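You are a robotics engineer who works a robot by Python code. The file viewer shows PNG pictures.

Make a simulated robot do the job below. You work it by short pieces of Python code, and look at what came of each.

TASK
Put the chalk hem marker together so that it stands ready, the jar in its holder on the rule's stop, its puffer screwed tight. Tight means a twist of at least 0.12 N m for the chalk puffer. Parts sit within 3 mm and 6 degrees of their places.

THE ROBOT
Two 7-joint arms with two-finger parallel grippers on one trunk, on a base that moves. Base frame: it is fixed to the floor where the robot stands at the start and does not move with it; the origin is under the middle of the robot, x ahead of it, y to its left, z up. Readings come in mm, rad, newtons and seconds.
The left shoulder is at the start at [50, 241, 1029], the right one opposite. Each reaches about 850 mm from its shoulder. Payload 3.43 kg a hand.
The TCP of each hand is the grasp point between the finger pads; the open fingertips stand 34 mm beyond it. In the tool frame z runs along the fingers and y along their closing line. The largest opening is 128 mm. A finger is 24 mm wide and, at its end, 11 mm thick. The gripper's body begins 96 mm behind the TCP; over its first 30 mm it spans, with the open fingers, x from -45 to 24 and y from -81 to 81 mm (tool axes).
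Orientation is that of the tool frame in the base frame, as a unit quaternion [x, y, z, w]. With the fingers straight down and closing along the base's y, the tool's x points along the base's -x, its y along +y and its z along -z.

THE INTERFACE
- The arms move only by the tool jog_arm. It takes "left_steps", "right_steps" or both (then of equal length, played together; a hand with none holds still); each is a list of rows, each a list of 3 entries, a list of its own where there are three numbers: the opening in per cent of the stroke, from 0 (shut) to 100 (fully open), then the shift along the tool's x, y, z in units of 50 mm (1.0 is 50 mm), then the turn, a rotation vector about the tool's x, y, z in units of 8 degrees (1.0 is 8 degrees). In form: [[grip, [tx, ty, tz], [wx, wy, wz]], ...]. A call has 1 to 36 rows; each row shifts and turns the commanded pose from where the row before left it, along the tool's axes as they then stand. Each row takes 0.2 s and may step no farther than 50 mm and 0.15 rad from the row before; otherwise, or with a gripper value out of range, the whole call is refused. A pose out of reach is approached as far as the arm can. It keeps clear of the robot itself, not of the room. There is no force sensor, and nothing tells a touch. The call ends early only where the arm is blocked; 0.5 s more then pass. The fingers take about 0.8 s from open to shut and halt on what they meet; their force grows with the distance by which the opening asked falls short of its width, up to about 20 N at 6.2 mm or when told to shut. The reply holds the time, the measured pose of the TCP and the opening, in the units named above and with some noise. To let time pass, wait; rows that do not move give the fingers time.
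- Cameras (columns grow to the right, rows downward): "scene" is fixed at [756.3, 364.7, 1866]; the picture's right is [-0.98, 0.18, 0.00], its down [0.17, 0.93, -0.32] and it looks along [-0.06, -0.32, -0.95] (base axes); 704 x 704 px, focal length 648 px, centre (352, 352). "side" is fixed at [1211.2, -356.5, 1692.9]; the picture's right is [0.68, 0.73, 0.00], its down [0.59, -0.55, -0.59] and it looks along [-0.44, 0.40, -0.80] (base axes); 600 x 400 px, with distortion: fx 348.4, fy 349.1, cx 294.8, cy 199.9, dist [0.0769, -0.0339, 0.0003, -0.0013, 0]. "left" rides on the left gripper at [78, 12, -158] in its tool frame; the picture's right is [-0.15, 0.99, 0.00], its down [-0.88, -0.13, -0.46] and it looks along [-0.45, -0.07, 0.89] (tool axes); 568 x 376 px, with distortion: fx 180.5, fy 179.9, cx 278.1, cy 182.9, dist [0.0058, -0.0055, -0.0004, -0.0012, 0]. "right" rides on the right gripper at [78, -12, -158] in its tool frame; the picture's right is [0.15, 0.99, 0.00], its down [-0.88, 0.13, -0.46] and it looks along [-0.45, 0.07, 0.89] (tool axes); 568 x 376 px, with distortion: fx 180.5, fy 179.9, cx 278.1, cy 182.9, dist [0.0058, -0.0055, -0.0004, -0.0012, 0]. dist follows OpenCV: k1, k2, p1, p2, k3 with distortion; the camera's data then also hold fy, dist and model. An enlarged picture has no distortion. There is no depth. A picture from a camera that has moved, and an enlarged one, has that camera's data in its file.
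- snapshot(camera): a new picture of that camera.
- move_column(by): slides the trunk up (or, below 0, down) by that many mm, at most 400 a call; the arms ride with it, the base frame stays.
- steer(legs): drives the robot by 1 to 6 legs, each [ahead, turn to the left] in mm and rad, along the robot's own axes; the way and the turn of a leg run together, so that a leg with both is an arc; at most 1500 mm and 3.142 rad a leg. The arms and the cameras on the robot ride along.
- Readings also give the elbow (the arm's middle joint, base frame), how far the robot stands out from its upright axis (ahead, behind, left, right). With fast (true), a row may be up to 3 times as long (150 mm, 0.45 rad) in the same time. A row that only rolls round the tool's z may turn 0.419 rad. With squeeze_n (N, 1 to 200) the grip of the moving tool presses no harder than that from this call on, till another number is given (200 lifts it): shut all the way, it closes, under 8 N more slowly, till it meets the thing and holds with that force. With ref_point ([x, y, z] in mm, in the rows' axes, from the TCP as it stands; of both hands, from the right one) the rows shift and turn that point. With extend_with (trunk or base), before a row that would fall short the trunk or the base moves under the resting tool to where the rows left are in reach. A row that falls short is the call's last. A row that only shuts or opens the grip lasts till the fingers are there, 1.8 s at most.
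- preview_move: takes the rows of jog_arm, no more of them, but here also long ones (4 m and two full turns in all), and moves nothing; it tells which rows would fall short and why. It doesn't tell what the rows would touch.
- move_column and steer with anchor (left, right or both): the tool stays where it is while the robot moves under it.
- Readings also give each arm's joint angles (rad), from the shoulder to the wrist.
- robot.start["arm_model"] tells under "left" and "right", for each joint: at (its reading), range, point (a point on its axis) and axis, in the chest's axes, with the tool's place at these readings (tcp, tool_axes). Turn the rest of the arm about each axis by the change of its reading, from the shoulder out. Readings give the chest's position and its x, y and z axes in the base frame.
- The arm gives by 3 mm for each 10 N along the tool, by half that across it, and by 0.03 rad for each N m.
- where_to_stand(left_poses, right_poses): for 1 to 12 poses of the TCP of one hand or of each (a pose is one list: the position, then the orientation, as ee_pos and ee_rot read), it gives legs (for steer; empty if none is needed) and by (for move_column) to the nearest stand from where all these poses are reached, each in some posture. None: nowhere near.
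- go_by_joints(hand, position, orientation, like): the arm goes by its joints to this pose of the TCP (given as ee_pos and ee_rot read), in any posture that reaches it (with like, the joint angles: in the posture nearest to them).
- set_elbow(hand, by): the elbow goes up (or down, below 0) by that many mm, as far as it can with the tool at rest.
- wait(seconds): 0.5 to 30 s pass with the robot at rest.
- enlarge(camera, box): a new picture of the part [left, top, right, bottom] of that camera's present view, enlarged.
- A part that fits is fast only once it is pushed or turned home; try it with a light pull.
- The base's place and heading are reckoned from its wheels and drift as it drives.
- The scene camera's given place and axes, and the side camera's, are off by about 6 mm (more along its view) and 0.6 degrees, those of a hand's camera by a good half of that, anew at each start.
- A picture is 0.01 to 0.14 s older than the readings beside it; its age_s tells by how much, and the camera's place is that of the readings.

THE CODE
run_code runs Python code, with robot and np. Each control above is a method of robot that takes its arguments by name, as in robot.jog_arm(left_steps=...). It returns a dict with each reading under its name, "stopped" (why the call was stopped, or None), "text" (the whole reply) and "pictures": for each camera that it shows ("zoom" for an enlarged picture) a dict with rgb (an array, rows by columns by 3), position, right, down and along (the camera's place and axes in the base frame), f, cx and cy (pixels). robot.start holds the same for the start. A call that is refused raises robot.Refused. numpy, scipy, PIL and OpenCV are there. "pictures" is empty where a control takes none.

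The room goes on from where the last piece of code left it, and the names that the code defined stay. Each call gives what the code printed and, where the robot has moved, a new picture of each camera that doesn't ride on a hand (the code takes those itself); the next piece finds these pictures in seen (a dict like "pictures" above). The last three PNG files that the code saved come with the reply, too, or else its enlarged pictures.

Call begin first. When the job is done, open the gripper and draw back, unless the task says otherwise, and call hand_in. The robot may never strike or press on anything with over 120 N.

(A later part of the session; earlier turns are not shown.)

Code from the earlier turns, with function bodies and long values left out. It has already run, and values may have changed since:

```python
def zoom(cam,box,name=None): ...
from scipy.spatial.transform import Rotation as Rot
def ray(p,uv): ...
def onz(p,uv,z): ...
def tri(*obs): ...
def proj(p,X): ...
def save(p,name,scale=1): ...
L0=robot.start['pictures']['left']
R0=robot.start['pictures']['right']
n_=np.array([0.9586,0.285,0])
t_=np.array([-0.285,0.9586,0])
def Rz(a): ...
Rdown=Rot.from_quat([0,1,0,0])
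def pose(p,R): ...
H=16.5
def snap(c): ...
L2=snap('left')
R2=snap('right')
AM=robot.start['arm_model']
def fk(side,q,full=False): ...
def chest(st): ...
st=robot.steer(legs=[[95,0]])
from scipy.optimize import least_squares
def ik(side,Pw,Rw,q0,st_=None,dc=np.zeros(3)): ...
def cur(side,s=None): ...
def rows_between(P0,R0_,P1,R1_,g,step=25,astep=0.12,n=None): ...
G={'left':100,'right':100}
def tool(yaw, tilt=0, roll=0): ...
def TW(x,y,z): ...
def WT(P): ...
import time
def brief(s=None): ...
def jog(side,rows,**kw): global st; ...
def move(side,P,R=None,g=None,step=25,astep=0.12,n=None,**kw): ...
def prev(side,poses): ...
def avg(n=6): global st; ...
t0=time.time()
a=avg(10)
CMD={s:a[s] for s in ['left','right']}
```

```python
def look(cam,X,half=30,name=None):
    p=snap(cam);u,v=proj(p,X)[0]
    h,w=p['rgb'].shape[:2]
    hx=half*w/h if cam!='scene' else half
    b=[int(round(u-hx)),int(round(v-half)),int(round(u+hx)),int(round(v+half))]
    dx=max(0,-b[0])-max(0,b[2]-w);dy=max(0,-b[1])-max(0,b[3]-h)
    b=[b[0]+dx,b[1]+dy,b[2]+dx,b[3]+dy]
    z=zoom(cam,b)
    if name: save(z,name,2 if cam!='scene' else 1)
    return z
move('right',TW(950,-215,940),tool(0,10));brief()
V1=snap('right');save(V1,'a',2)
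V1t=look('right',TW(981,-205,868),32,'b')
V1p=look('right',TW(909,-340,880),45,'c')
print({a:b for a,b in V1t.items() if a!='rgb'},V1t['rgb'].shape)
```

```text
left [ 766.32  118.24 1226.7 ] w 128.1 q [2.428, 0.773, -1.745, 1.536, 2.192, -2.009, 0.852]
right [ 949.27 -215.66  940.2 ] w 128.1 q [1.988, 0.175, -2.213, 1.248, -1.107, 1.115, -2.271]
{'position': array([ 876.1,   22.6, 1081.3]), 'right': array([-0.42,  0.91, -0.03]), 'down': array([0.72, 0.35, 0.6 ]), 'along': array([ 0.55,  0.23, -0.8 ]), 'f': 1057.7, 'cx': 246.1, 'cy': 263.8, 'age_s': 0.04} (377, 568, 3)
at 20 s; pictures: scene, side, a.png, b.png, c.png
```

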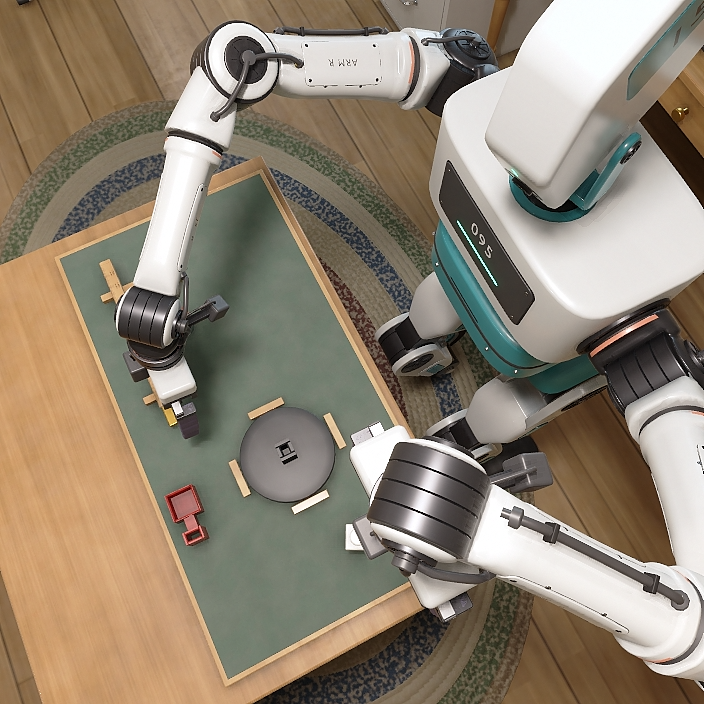

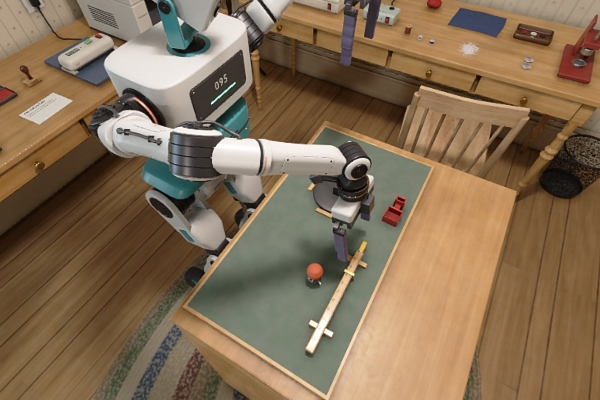

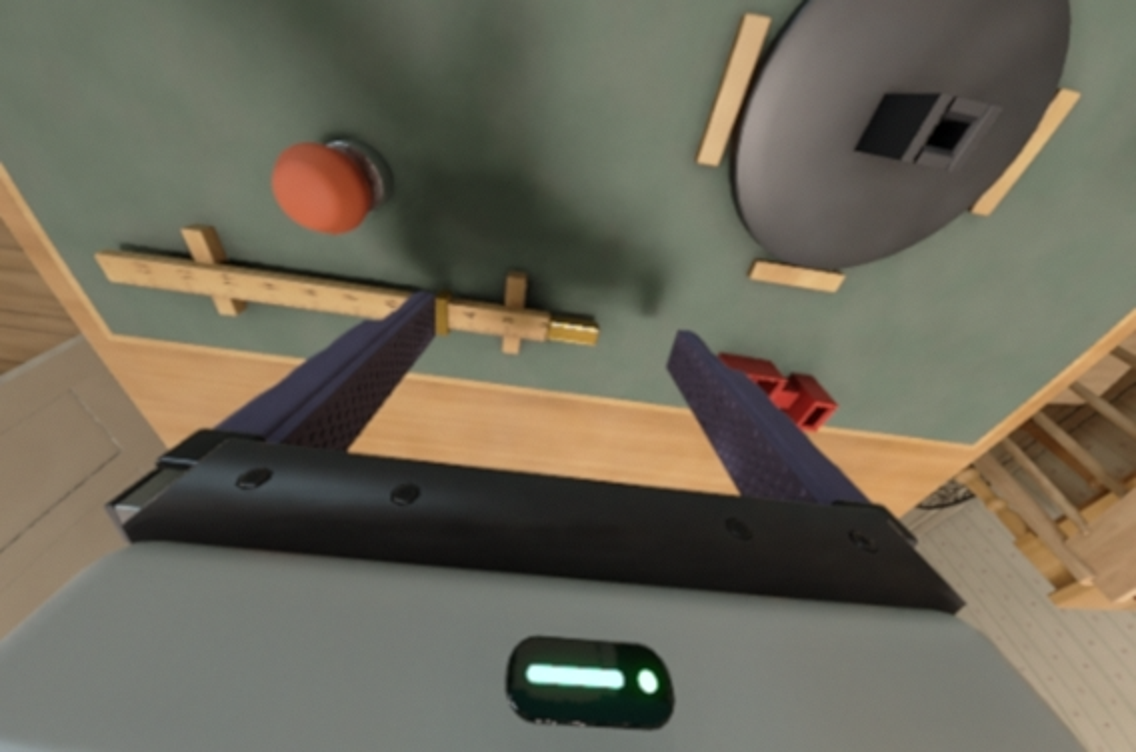

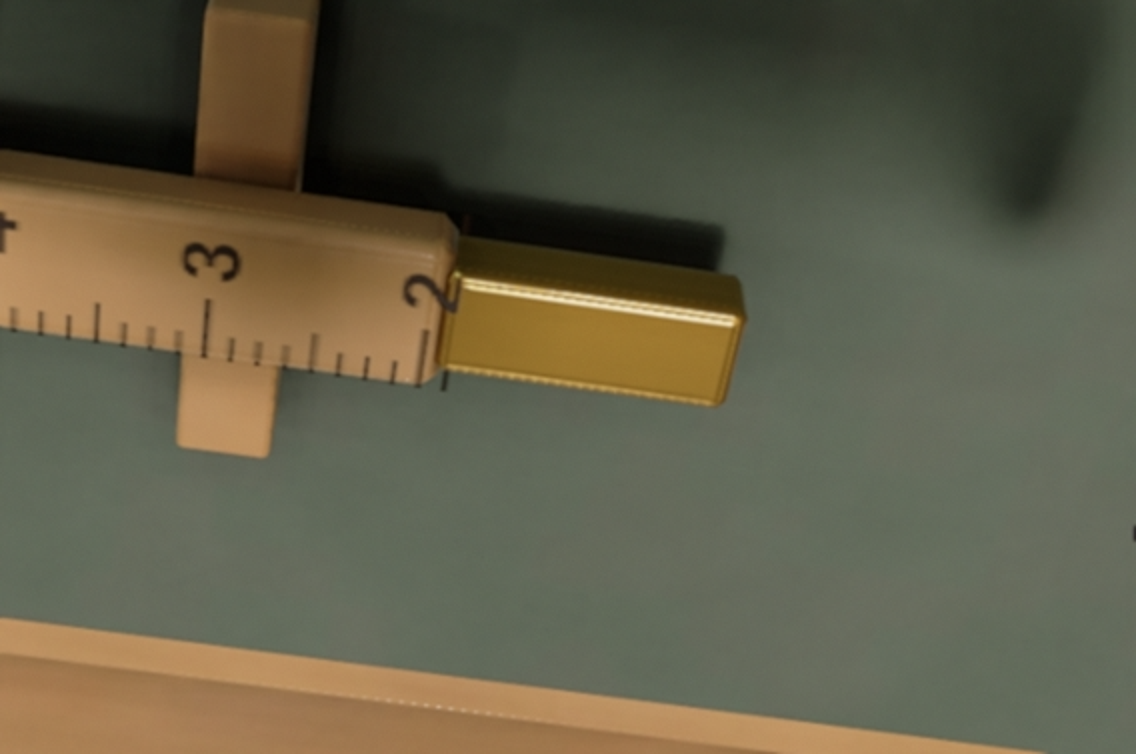

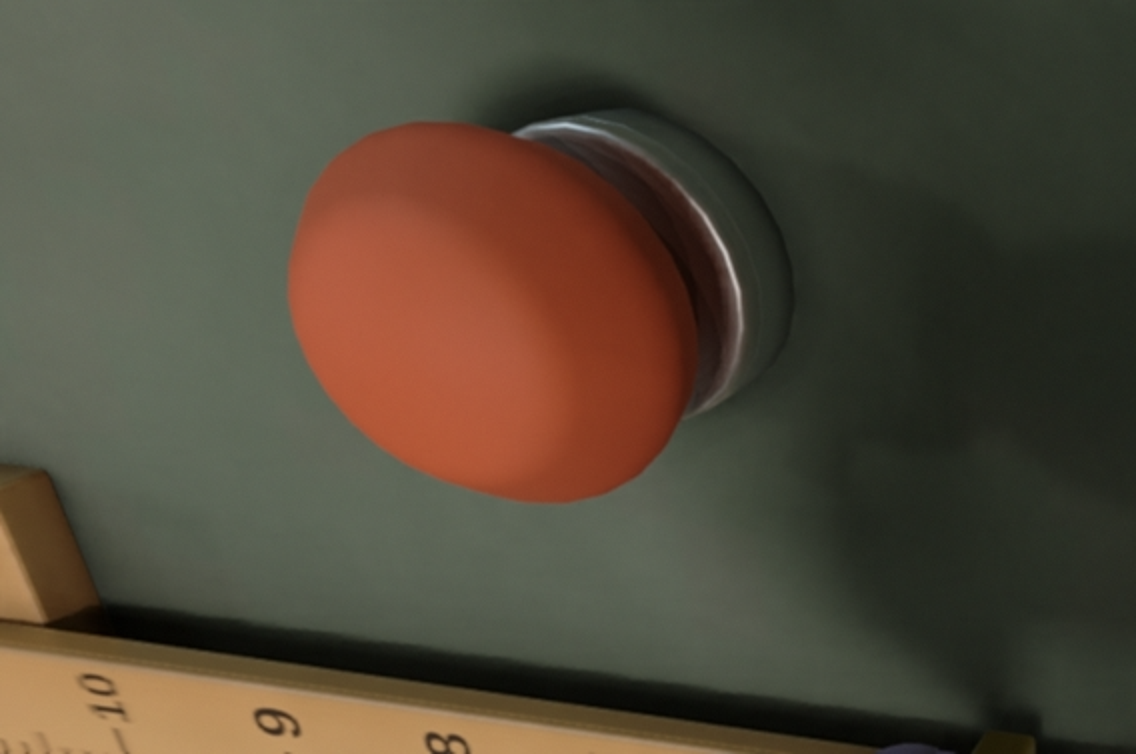

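```python
move('left',TW(740,270,1150),tool(0,0))
move('right',TW(900,-150,960),tool(0,0))
move('right',TW(915,-58,935),tool(0,0));brief()
V2=snap('right');save(V2,'a',2)
V2s=look('right',TW(842,-66,895),32,'b')
V2h=look('right',TW(1014,-45,870),32,'c')
V2t=look('right',TW(981,-205,868),32)
```

```text
left [ 737.83  272.26 1151.7 ] w 128.1 q [2.574, 1.208, -2.018, 1.724, 1.984, -2.012, 0.538]
right [913.24 -58.57 934.9 ] w 128.1 q [1.801, -0.29, -2.077, 0.667, -0.976, 1.417, -2.3]
at 24 s; pictures: scene, side, a.png, b.png, c.png
```

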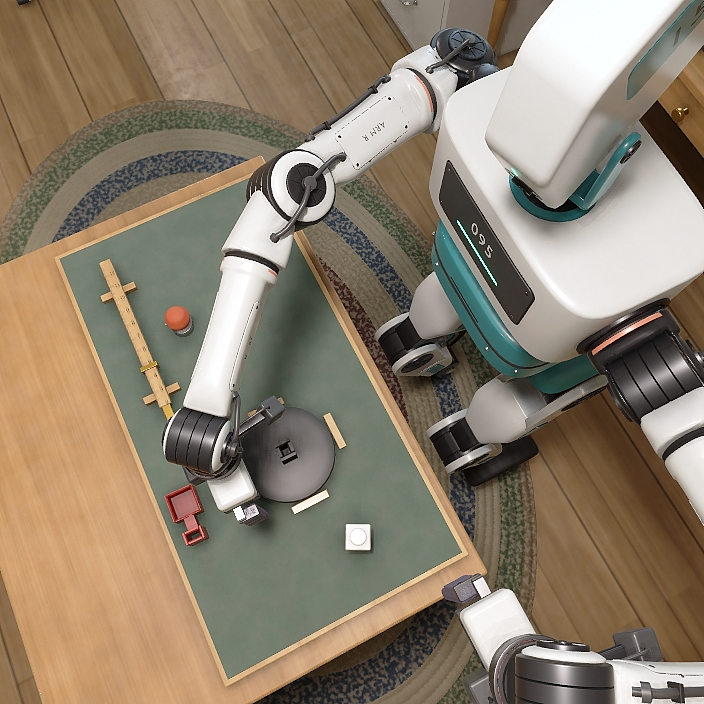

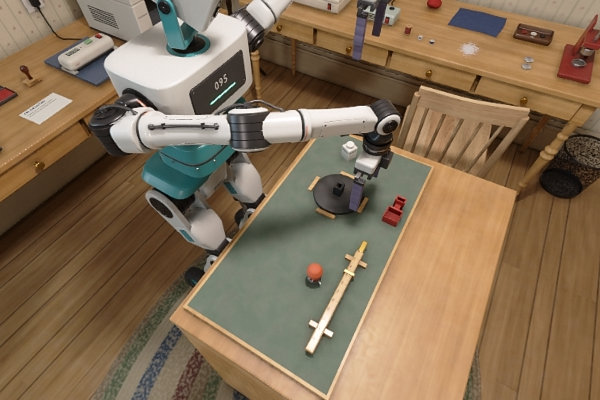

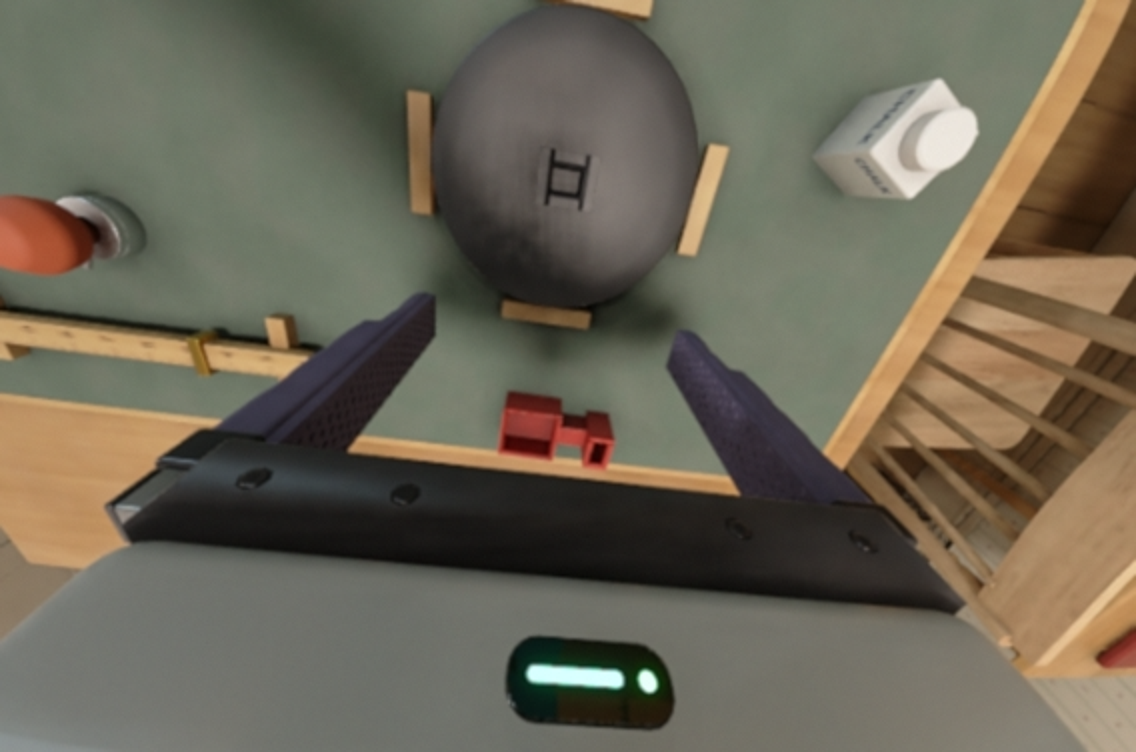

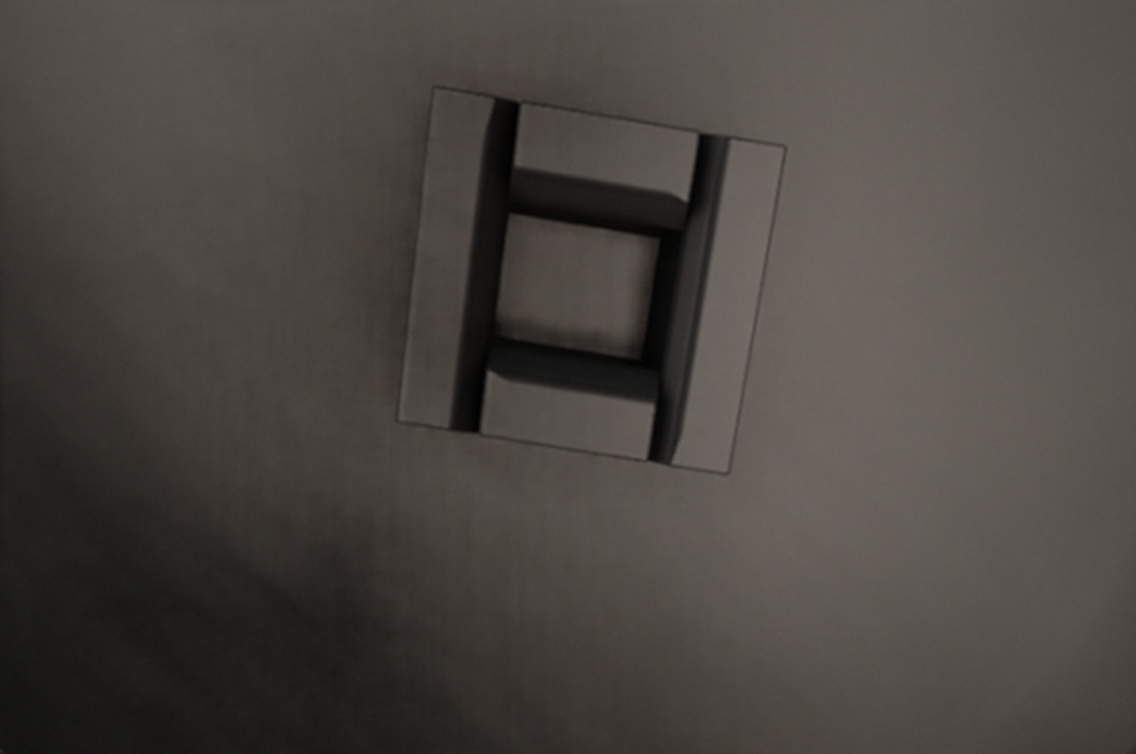

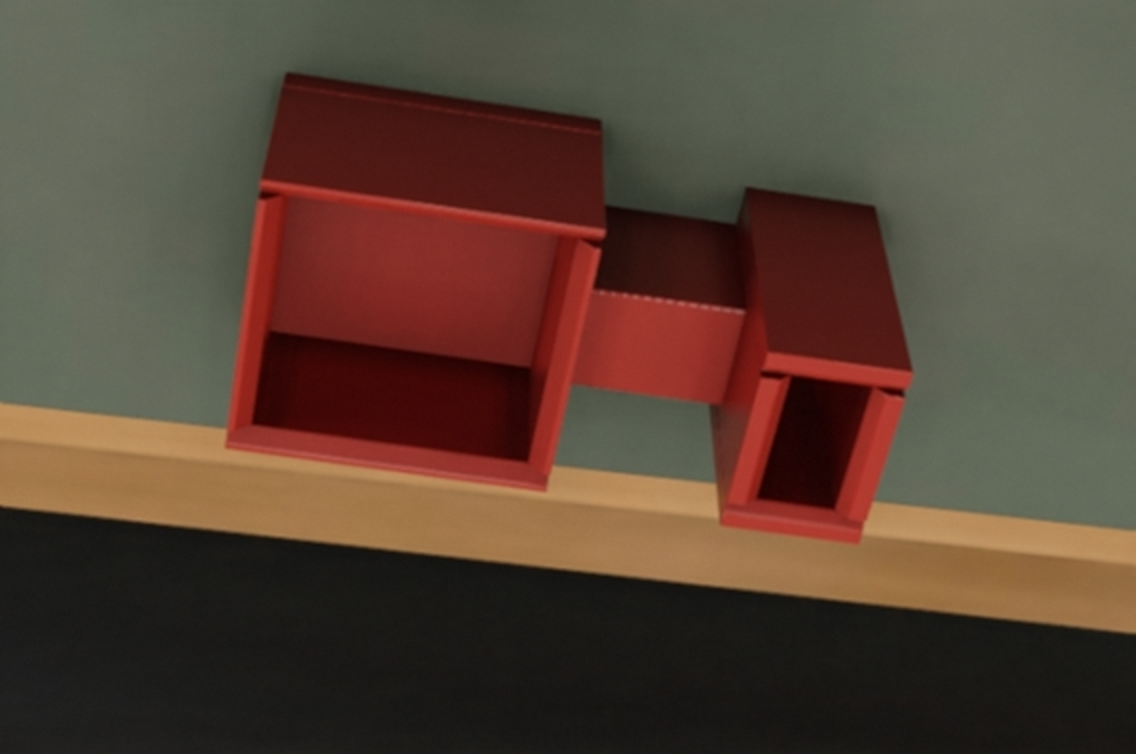

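```python
def h2(uv): return (np.array(uv,float)+0.5)/2-0.5
for uv in [(433,86),(787,146),(728,474),(398,421),(520,102),(699,133),(648,460),(480,433)]: print(WT(onz(V2s,h2(uv),895)))
for uv in [(509,213),(659,238),(642,359),(497,336)]: print(WT(onz(V2s,h2(uv),862)))
move('right',TW(860,-90,990),tool(45,15))
move('right',TW(842,-70,975),tool(90,20));brief()
V3=snap('right');V3s=look('right',TW(842,-66,890),32,'a')
V3h=look('right',TW(1014,-45,870),32,'b')
move('right',TW(860,-90,990),tool(30,15))
move('right',TW(860,-120,975),tool(-30,0));brief()
V4=snap('right');V4s=look('right',TW(842,-66,890),32,'c')
```

```text
[822.62 -80.04 895.  ]
[822.57 -51.2  895.  ]
[847.3  -51.29 895.  ]
[847.31 -79.88 895.  ]
[822.69 -73.   895.  ]
[822.71 -58.4  895.  ]
[847.22 -58.29 895.  ]
[847.22 -72.84 895.  ]
[829.49 -73.11 862.  ]
[829.47 -58.57 862.  ]
[840.03 -58.39 862.  ]
[840.1  -72.76 862.  ]
left [ 737.65  272.73 1151.5 ] w 128.1 q [2.573, 1.211, -2.018, 1.726, 1.983, -2.011, 0.539]
right [850.24 -80.63 982.2 ] w 128.1 q [1.684, 0.229, -1.532, 1.513, -1.494, 1.344, -3.014]
left [ 737.91  272.54 1151.6 ] w 128.1 q [2.573, 1.211, -2.018, 1.726, 1.983, -2.011, 0.539]
right [ 847.01 -134.66  984.1 ] w 128.1 q [1.766, 0.129, -1.621, 1.318, -1.367, 1.639, -1.021]
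at 32 s; pictures: scene, side, a.png, b.png, c.png
```

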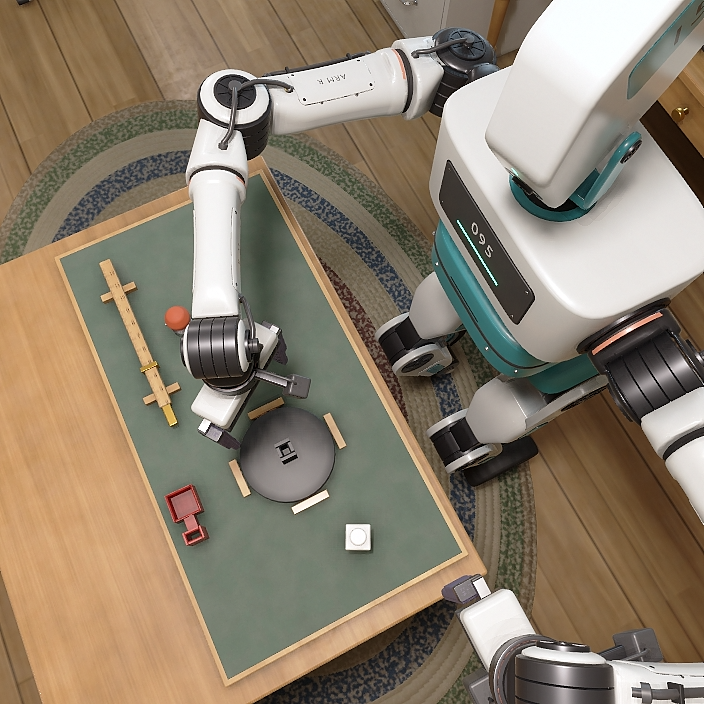

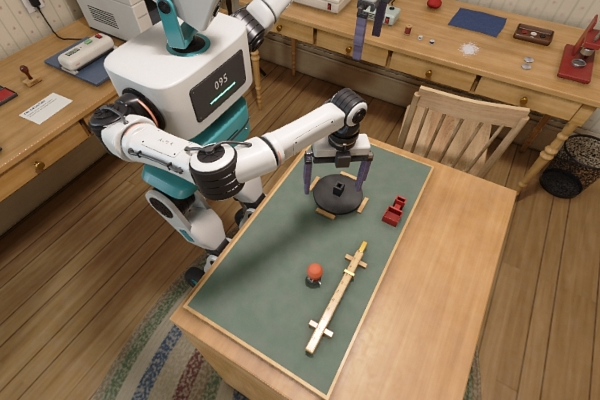

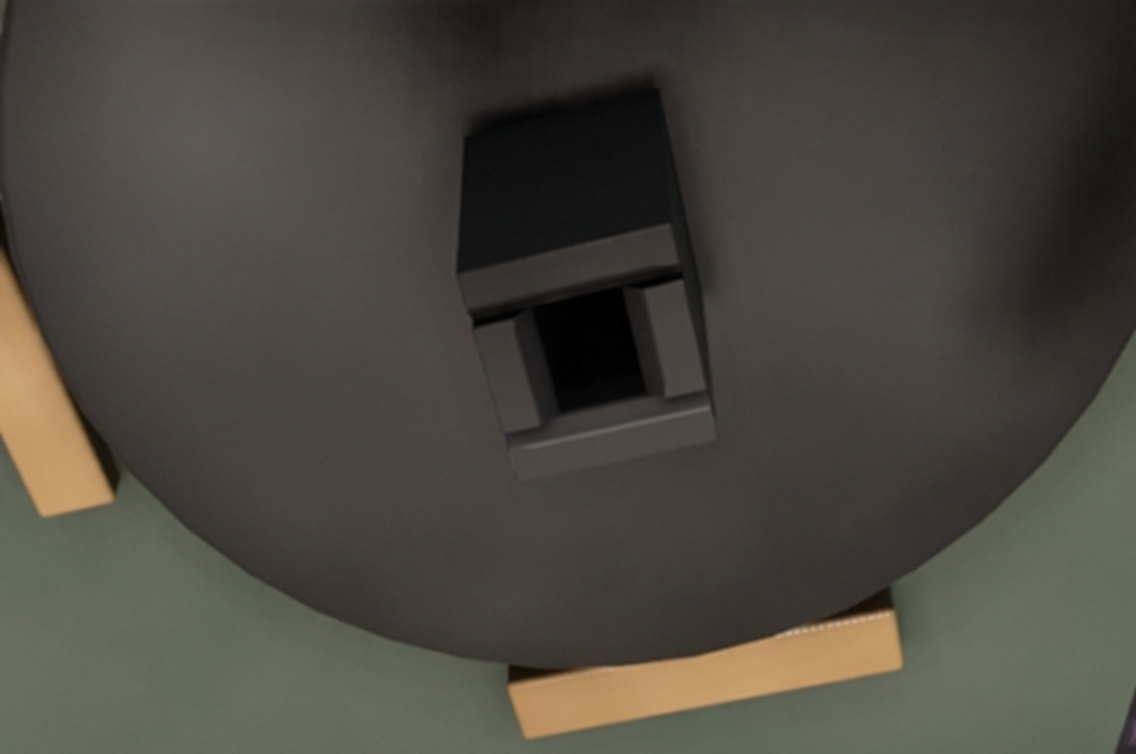

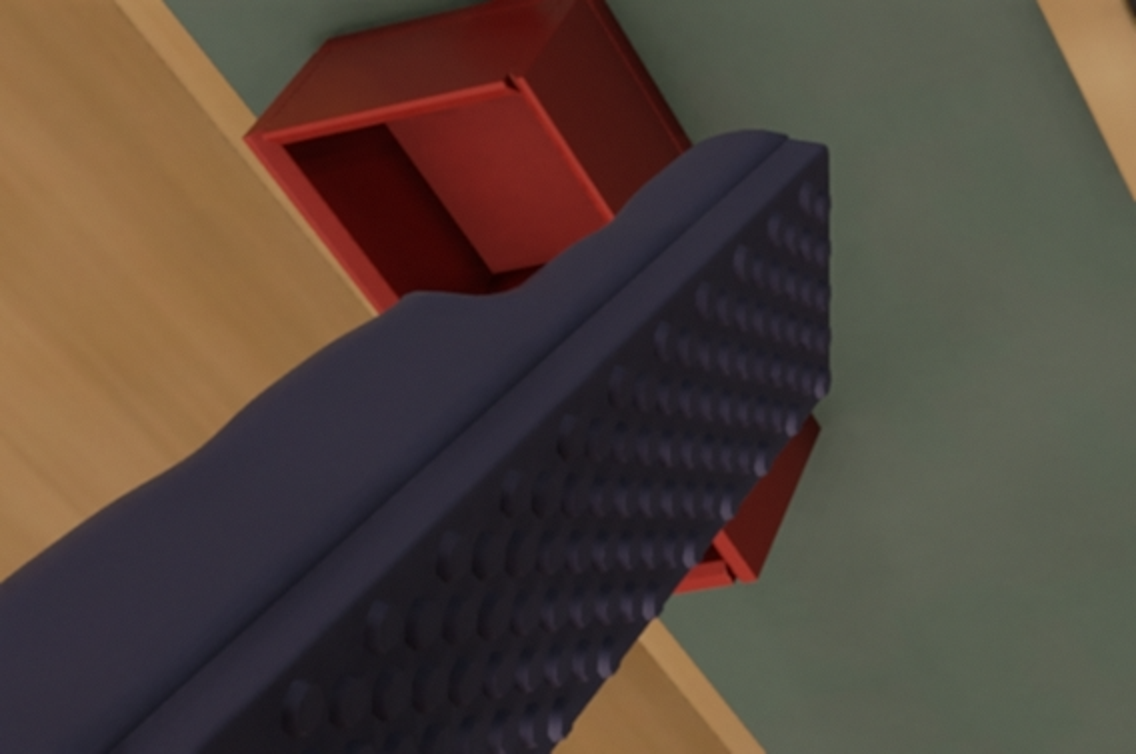

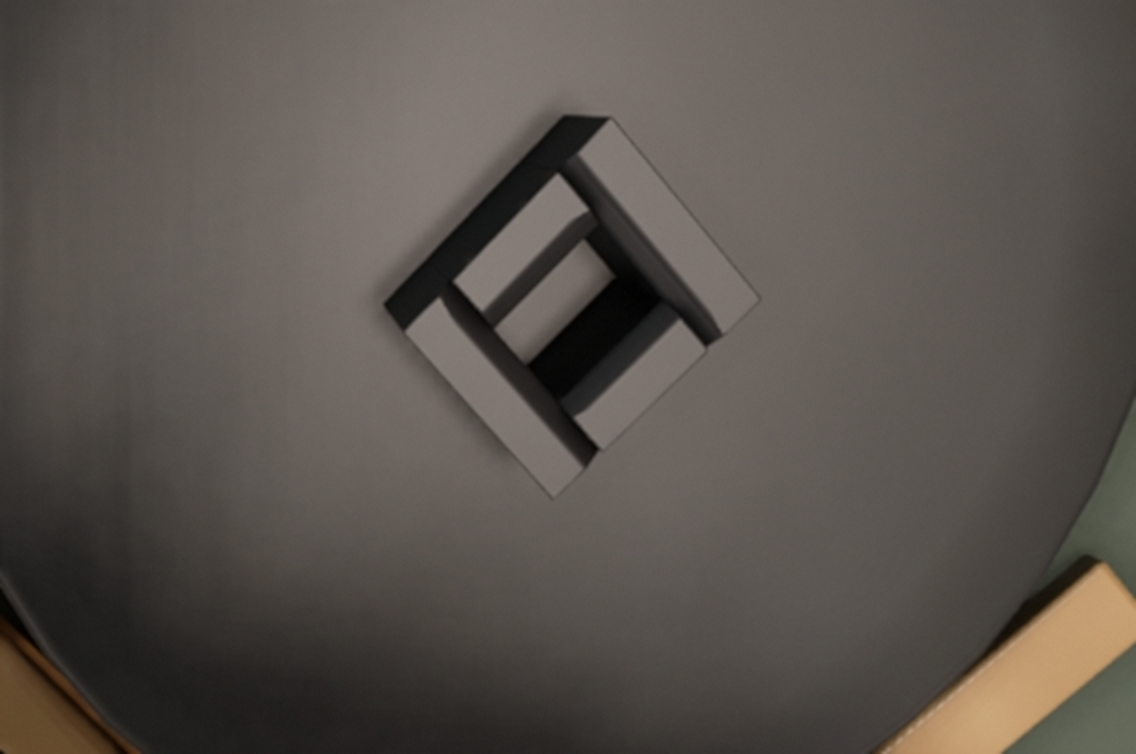

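```python
print(st['text'])
CMD['right']=cur('right')
def jog(side,rows,**kw):
    global st
    for i in range(0,len(rows),36):
        ch=rows[i:i+36]
        st=robot.jog_arm(**{side+'_steps':ch},**kw)
        P,R=CMD[side]
        for g,t,w in ch:
            P=P+R.apply(np.array(t)*50);R=R*Rot.from_rotvec(np.radians(np.array(w)*8))
        CMD[side]=(P,R);G[side]=ch[-1][0]
        extra=st['text'].split('chest axes')[1].split('\n')[1:]
        if extra: print('NOTE',extra)
        Pm,Rm=cur(side)
        if st['stopped'] or any('short' in e or 'reach' in e for e in extra):
            print('STOPPED',st['stopped'],'resync');CMD[side]=cur(side);return False
        if np.linalg.norm(Pm-P)>6 or (R.inv()*Rm).magnitude()>0.04: print('DEVIATION',WT(Pm)-WT(P),(R.inv()*Rm).as_rotvec())
    return True
def tipview(side,y,name=None):
    P,R=cur(side);return look(side,P+R.apply([0,y,30]),32,name)
TR1=tipview('right',-64,'a');TR2=tipview('right',64,'b')
P,R=cur('right')
for z_,y in [(TR1,-64),(TR2,64)]: print(proj(z_,[P+R.apply([12,y,34]),P+R.apply([-12,y,34])])*2+0.5)
TRpose=(P,R)
move('right',CMD['right'][0],g=10)
TR3=tipview('right',0,'c');TRpose3=cur('right');w3=st['right_gripper_width'];print(w3)
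```

```text
clock: 32.0
left_ee_pos: [629.6, 471.5, 1151.6]
left_ee_rot: [-0.143, 0.99, 0.002, 0.001]
left_gripper_width: 128.1
left_joint angles: [2.573, 1.211, -2.018, 1.726, 1.983, -2.011, 0.539]
left_elbow: [364.9, 521.7, 1250.0]
right_ee_pos: [850.2, 112.3, 984.1]
right_ee_rot: [0.321, 0.947, -0.023, -0.001]
right_gripper_width: 128.1
right_joint angles: [1.766, 0.129, -1.621, 1.318, -1.367, 1.639, -1.021]
right_elbow: [802.0, -172.6, 1206.7]
right joints allow a turn about the tool's z of: [4.363, -1.92]
trunk travel left (down, up): [-320.0, 81.0]
robot x, y, heading: [390.3, -22.9, 0.278]
stands out: [554.0, 280.0, 590.0, 321.0]
chest position: [391.4, -19.6, 1149.0]
chest axes: [[0.9613, 0.2754, 0.0], [-0.2754, 0.9613, 0.0], [0.0, 0.0, 1.0]]
[[579.11 237.63]
 [578.11 474.86]]
[[592.1  248.89]
 [524.2  466.36]]
12.5
at 34 s; pictures: scene, side, a.png, b.png, c.png
```

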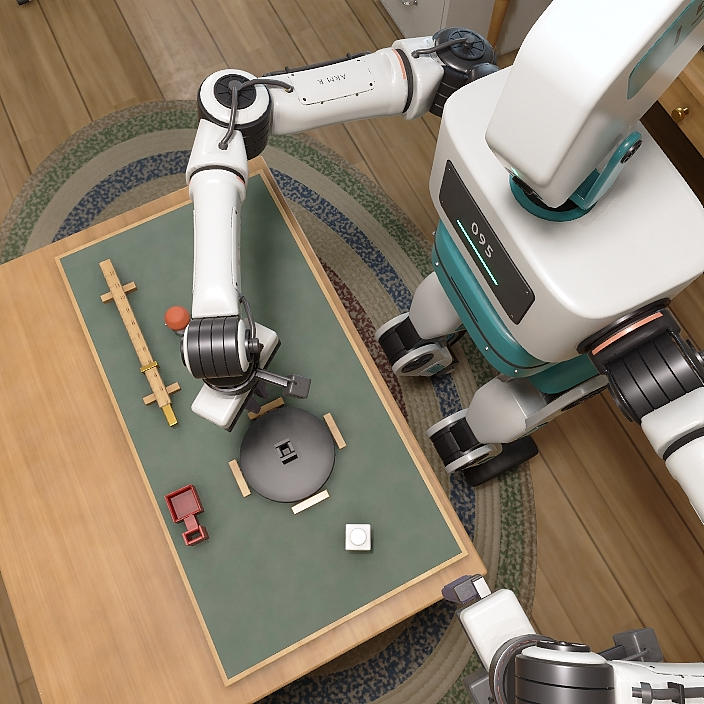

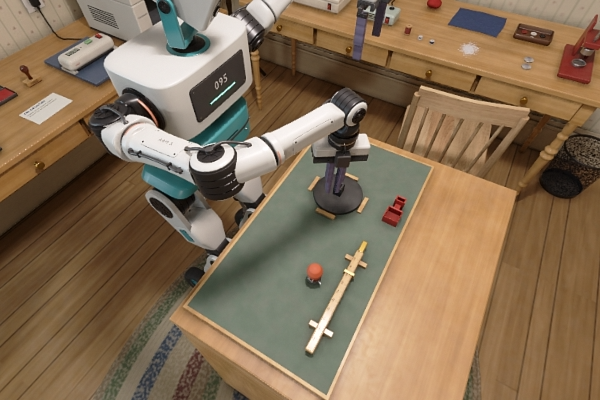

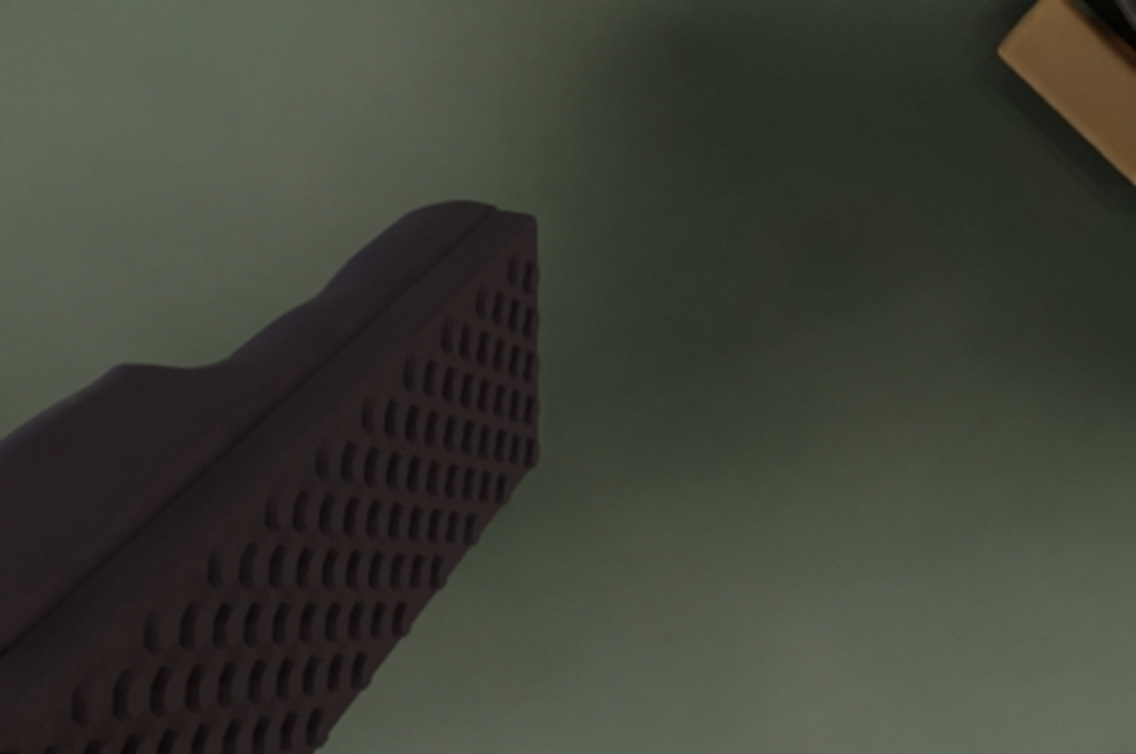

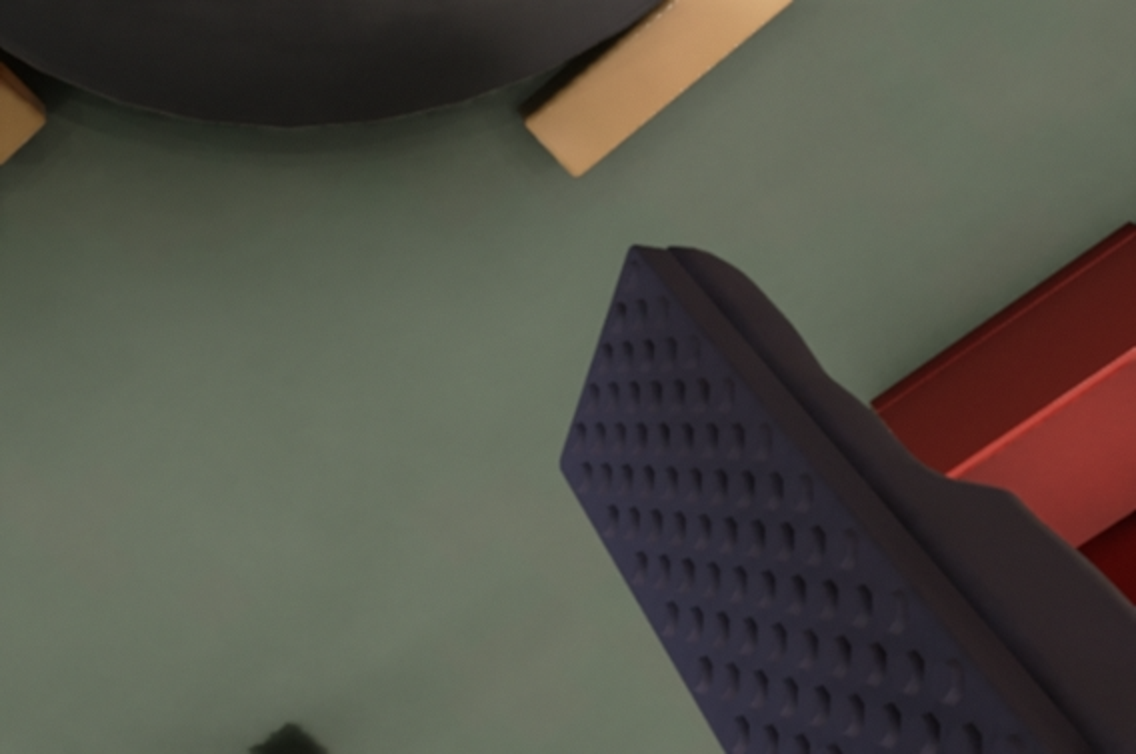

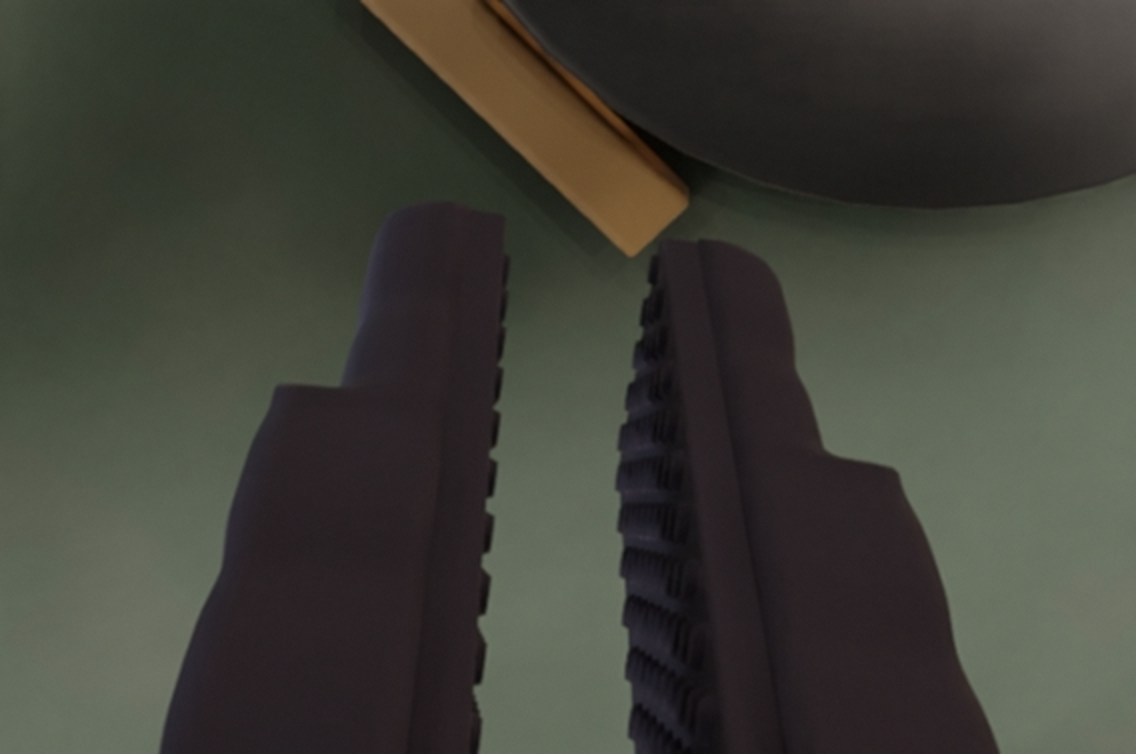

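```python
def camR(p): 
    M=np.stack([p['right'],p['down'],p['along']],1);U,_,Vt=np.linalg.svd(M);return U@Vt
def corr(p,c):
    q=dict(p);M=camR(p);q['position']=np.array(p['position'])+M@c[:3];M=M@Rot.from_rotvec(c[3:6]/1000).as_matrix()
    q['right'],q['down'],q['along']=M.T;return q
NOM={}
def toolcam(p,side):
    # the same picture, with the camera's place in the tool frame
    q=dict(p);q['position'],M=NOM[side];q['right'],q['down'],q['along']=M.T;return q
def nomfit(side,lst):
    ps=[R.inv().apply(np.array(p['position'])-P) for p,(P,R) in lst]
    Ms=Rot.from_matrix([R.inv().as_matrix()@camR(p) for p,(P,R) in lst])
    print(np.array(ps),np.array([(Ms.mean().inv()*m).as_rotvec()*1000 for m in Ms]))
    NOM[side]=(np.mean(ps,0),Ms.mean().as_matrix())
nomfit('right',[(TR1,TRpose),(TR3,TRpose3),(R0,cur('right',robot.start))])
nomfit('left',[(L0,cur('left',robot.start))])
print(NOM)
def sockpts(s):
    x,y,z,a,hx,hy,hh=s;c,sn=np.cos(a/1000),np.sin(a/1000);out={}
    for k,(i,j) in dict(A=(-1,-1),B=(-1,1),C=(1,1),D=(1,-1)).items():
        out[k]=TW(x+c*i*hx-sn*j*hy,y+sn*i*hx+c*j*hy,z);out[k+'0']=out[k]-[0,0,hh]
    return out
SOBS={'right':[(V2s,dict(A=(433,86),B=(787,146),C=(728,474),D=(398,421))),
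 (V3s,dict(D=(458,274),A=(670,224),B=(716,440),C=(520,480),D0=(465,136),A0=(658,87))),
 (V4s,dict(A=(405,331),B=(611,118),C=(761,299),D=(553,498),A0=(385,305),B0=(565,115)))],'left':[]}
TOBS={'right':[(TR1,128.1,[((1,-1),(538,216)),((-1,-1),(536,465))]),(TR2,128.1,[((1,1),(633,245)),((-1,1),(560,465))]),(TR3,12.5,[((1,-1),(504,216)),((1,1),(662,240))])],'left':[]}
def calib():
    nv=len(SOBS['right'])+len(SOBS['left'])
    def f(x):
        c={'right':x[:6],'left':x[6:12]};s=x[12:19];fw,fd,fz=x[19:22];pv=x[22:].reshape(-1,6)
        res=[];pts=sockpts(s);k=0
        for side in ['right','left']:
            for p,ob in SOBS[side]:
                q=corr(corr(p,c[side]),pv[k]);k+=1
                for n,uv in ob.items(): res+=list((proj(q,pts[n])[0]-h2(uv))/0.8)
            for p,w,ob in TOBS[side]:
                q=corr(toolcam(p,side),c[side])
                for (i,j),uv in ob: res+=list((proj(q,[i*fw,j*(w/2+fd),fz])[0]-h2(uv))/1.0)
            res+=list(c[side][:3]/2.5)+list(c[side][3:]/6)
        res+=[(fw-12)/1,(fd-0.8)/0.5,(fz-34)/0.7]
        res+=list((pv[:,:3]/0.5).ravel())+list((pv[:,3:]/1.5).ravel())
        return np.array(res)
    x0=np.r_[np.zeros(12),835,-66,895,0,12.3,14.4,33,12,0.8,34,np.zeros(6*nv)]
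    s=least_squares(f,x0);sd=np.sqrt(np.diag(np.linalg.inv(s.jac.T@s.jac)))
    print('cost',2*s.cost,len(s.fun));print('R',s.x[:6],sd[:6]);print('L',s.x[6:12],sd[6:12]);print('sock',s.x[12:19],sd[12:19]);print('fing',s.x[19:22]);print(s.x[22:].reshape(-1,6))
    return {'right':s.x[:6],'left':s.x[6:12]},s.x[12:19]
CAL,SK=calib()
```

```text
[[  77.05  -11.59 -157.45]
 [  77.07  -11.72 -157.34]
 [  78.52  -11.23 -158.02]] [[-0.08  0.61  0.47]
 [-0.24  0.94  0.02]
 [ 0.32 -1.55 -0.5 ]]
[[  76.5   12.1 -158.5]] [[ 0.  0. -0.]]
{'right': (array([  77.55,  -11.51, -157.6 ]), array([[ 0.15, -0.88, -0.45],
       [ 0.99,  0.13,  0.07],
       [ 0.  , -0.46,  0.89]])), 'left': (array([  76.5,   12.1, -158.5]), array([[-0.15, -0.88, -0.45],
       [ 0.99, -0.13, -0.07],
       [-0.  , -0.46,  0.89]]))}
cost 29.299799052030906 77
R [-0.02 -0.21  8.52 -4.29  0.25 -1.29] [0.62 0.71 0.75 3.25 2.92 1.33]
L [-0. -0.  0. -0.  0. -0.] [2.5 2.5 2.5 6.  6.  6. ]
sock [839.56 -65.14 891.08   2.49  12.01  14.03  34.12] [0.39 0.46 1.47 2.88 0.1  0.11 0.5 ]
fing [11.82  1.02 33.51]
[[-0.02 -0.06  0.51 -0.34 -0.08 -0.  ]
 [ 0.16  0.3  -0.1  -0.7   0.48  0.15]
 [-0.18  0.18 -0.13 -0.01 -0.56 -0.16]]
at 34 s; pictures: none, as the robot has not moved
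```

```python
NOM['right']=(np.array([78,-12,-158.]),NOM['right'][1]);NOM['left']=(np.array([78,12,-158.]),NOM['left'][1])
for i in range(6):
    jog('right',[[10,[0,0,0],[0,0,0]]]);p=snap('right');P,R=cur('right')
    print(P,st['right_ee_rot'],p['position'],R.inv().apply(p['position']-P),np.array(p['along'])*1000,st['right_joint angles'][-1])
move('right',TW(880,-300,1020),tool(0,0),g=100)
move('left',TW(800,60,1020),tool(0,10))
move('left',TW(880,-40,960),tool(0,10));brief()
W1=snap('left');W1s=look('left',TW(840,-65,885),32,'a')
TL1=tipview('left',-64,'b');TL2=tipview('left',64,'c')
```

```text
[850.2 112.3 984.2] [0.321, 0.947, -0.023, -0.001] [ 784.5  156.6 1140.9] [  77.07  -11.72 -157.34] [ 384.2 -259.2 -886.1] -1.021
[850.2 112.3 984.2] [0.321, 0.947, -0.023, -0.001] [ 784.5  156.6 1140.9] [  77.07  -11.72 -157.34] [ 384.2 -259.2 -886.1] -1.021
[850.2 112.3 984.2] [0.321, 0.947, -0.023, -0.001] [ 784.5  156.6 1140.9] [  77.07  -11.72 -157.34] [ 384.1 -259.2 -886.1] -1.021
[850.2 112.3 984.2] [0.321, 0.947, -0.023, -0.001] [ 784.5  156.6 1140.9] [  77.07  -11.72 -157.34] [ 384.2 -259.2 -886.1] -1.021
[850.2 112.3 984.2] [0.321, 0.947, -0.023, -0.001] [ 784.5  156.6 1140.9] [  77.07  -11.72 -157.34] [ 384.1 -259.2 -886.1] -1.021
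[850.2 112.3 984.2] [0.321, 0.947, -0.023, -0.001] [ 784.5  156.6 1140.9] [  77.07  -11.72 -157.34] [ 384.2 -259.2 -886.1] -1.021
left [879.05 -40.58 960.4 ] w 128.1 q [2.025, 0.387, -2.04, 1.634, 1.824, -1.213, 1.145]
right [ 881.34 -297.82 1021.9 ] w 127.7 q [1.778, 0.548, -1.534, 1.45, -1.412, 1.733, -2.232]
at 42 s; pictures: scene, side, a.png, b.png, c.png
```

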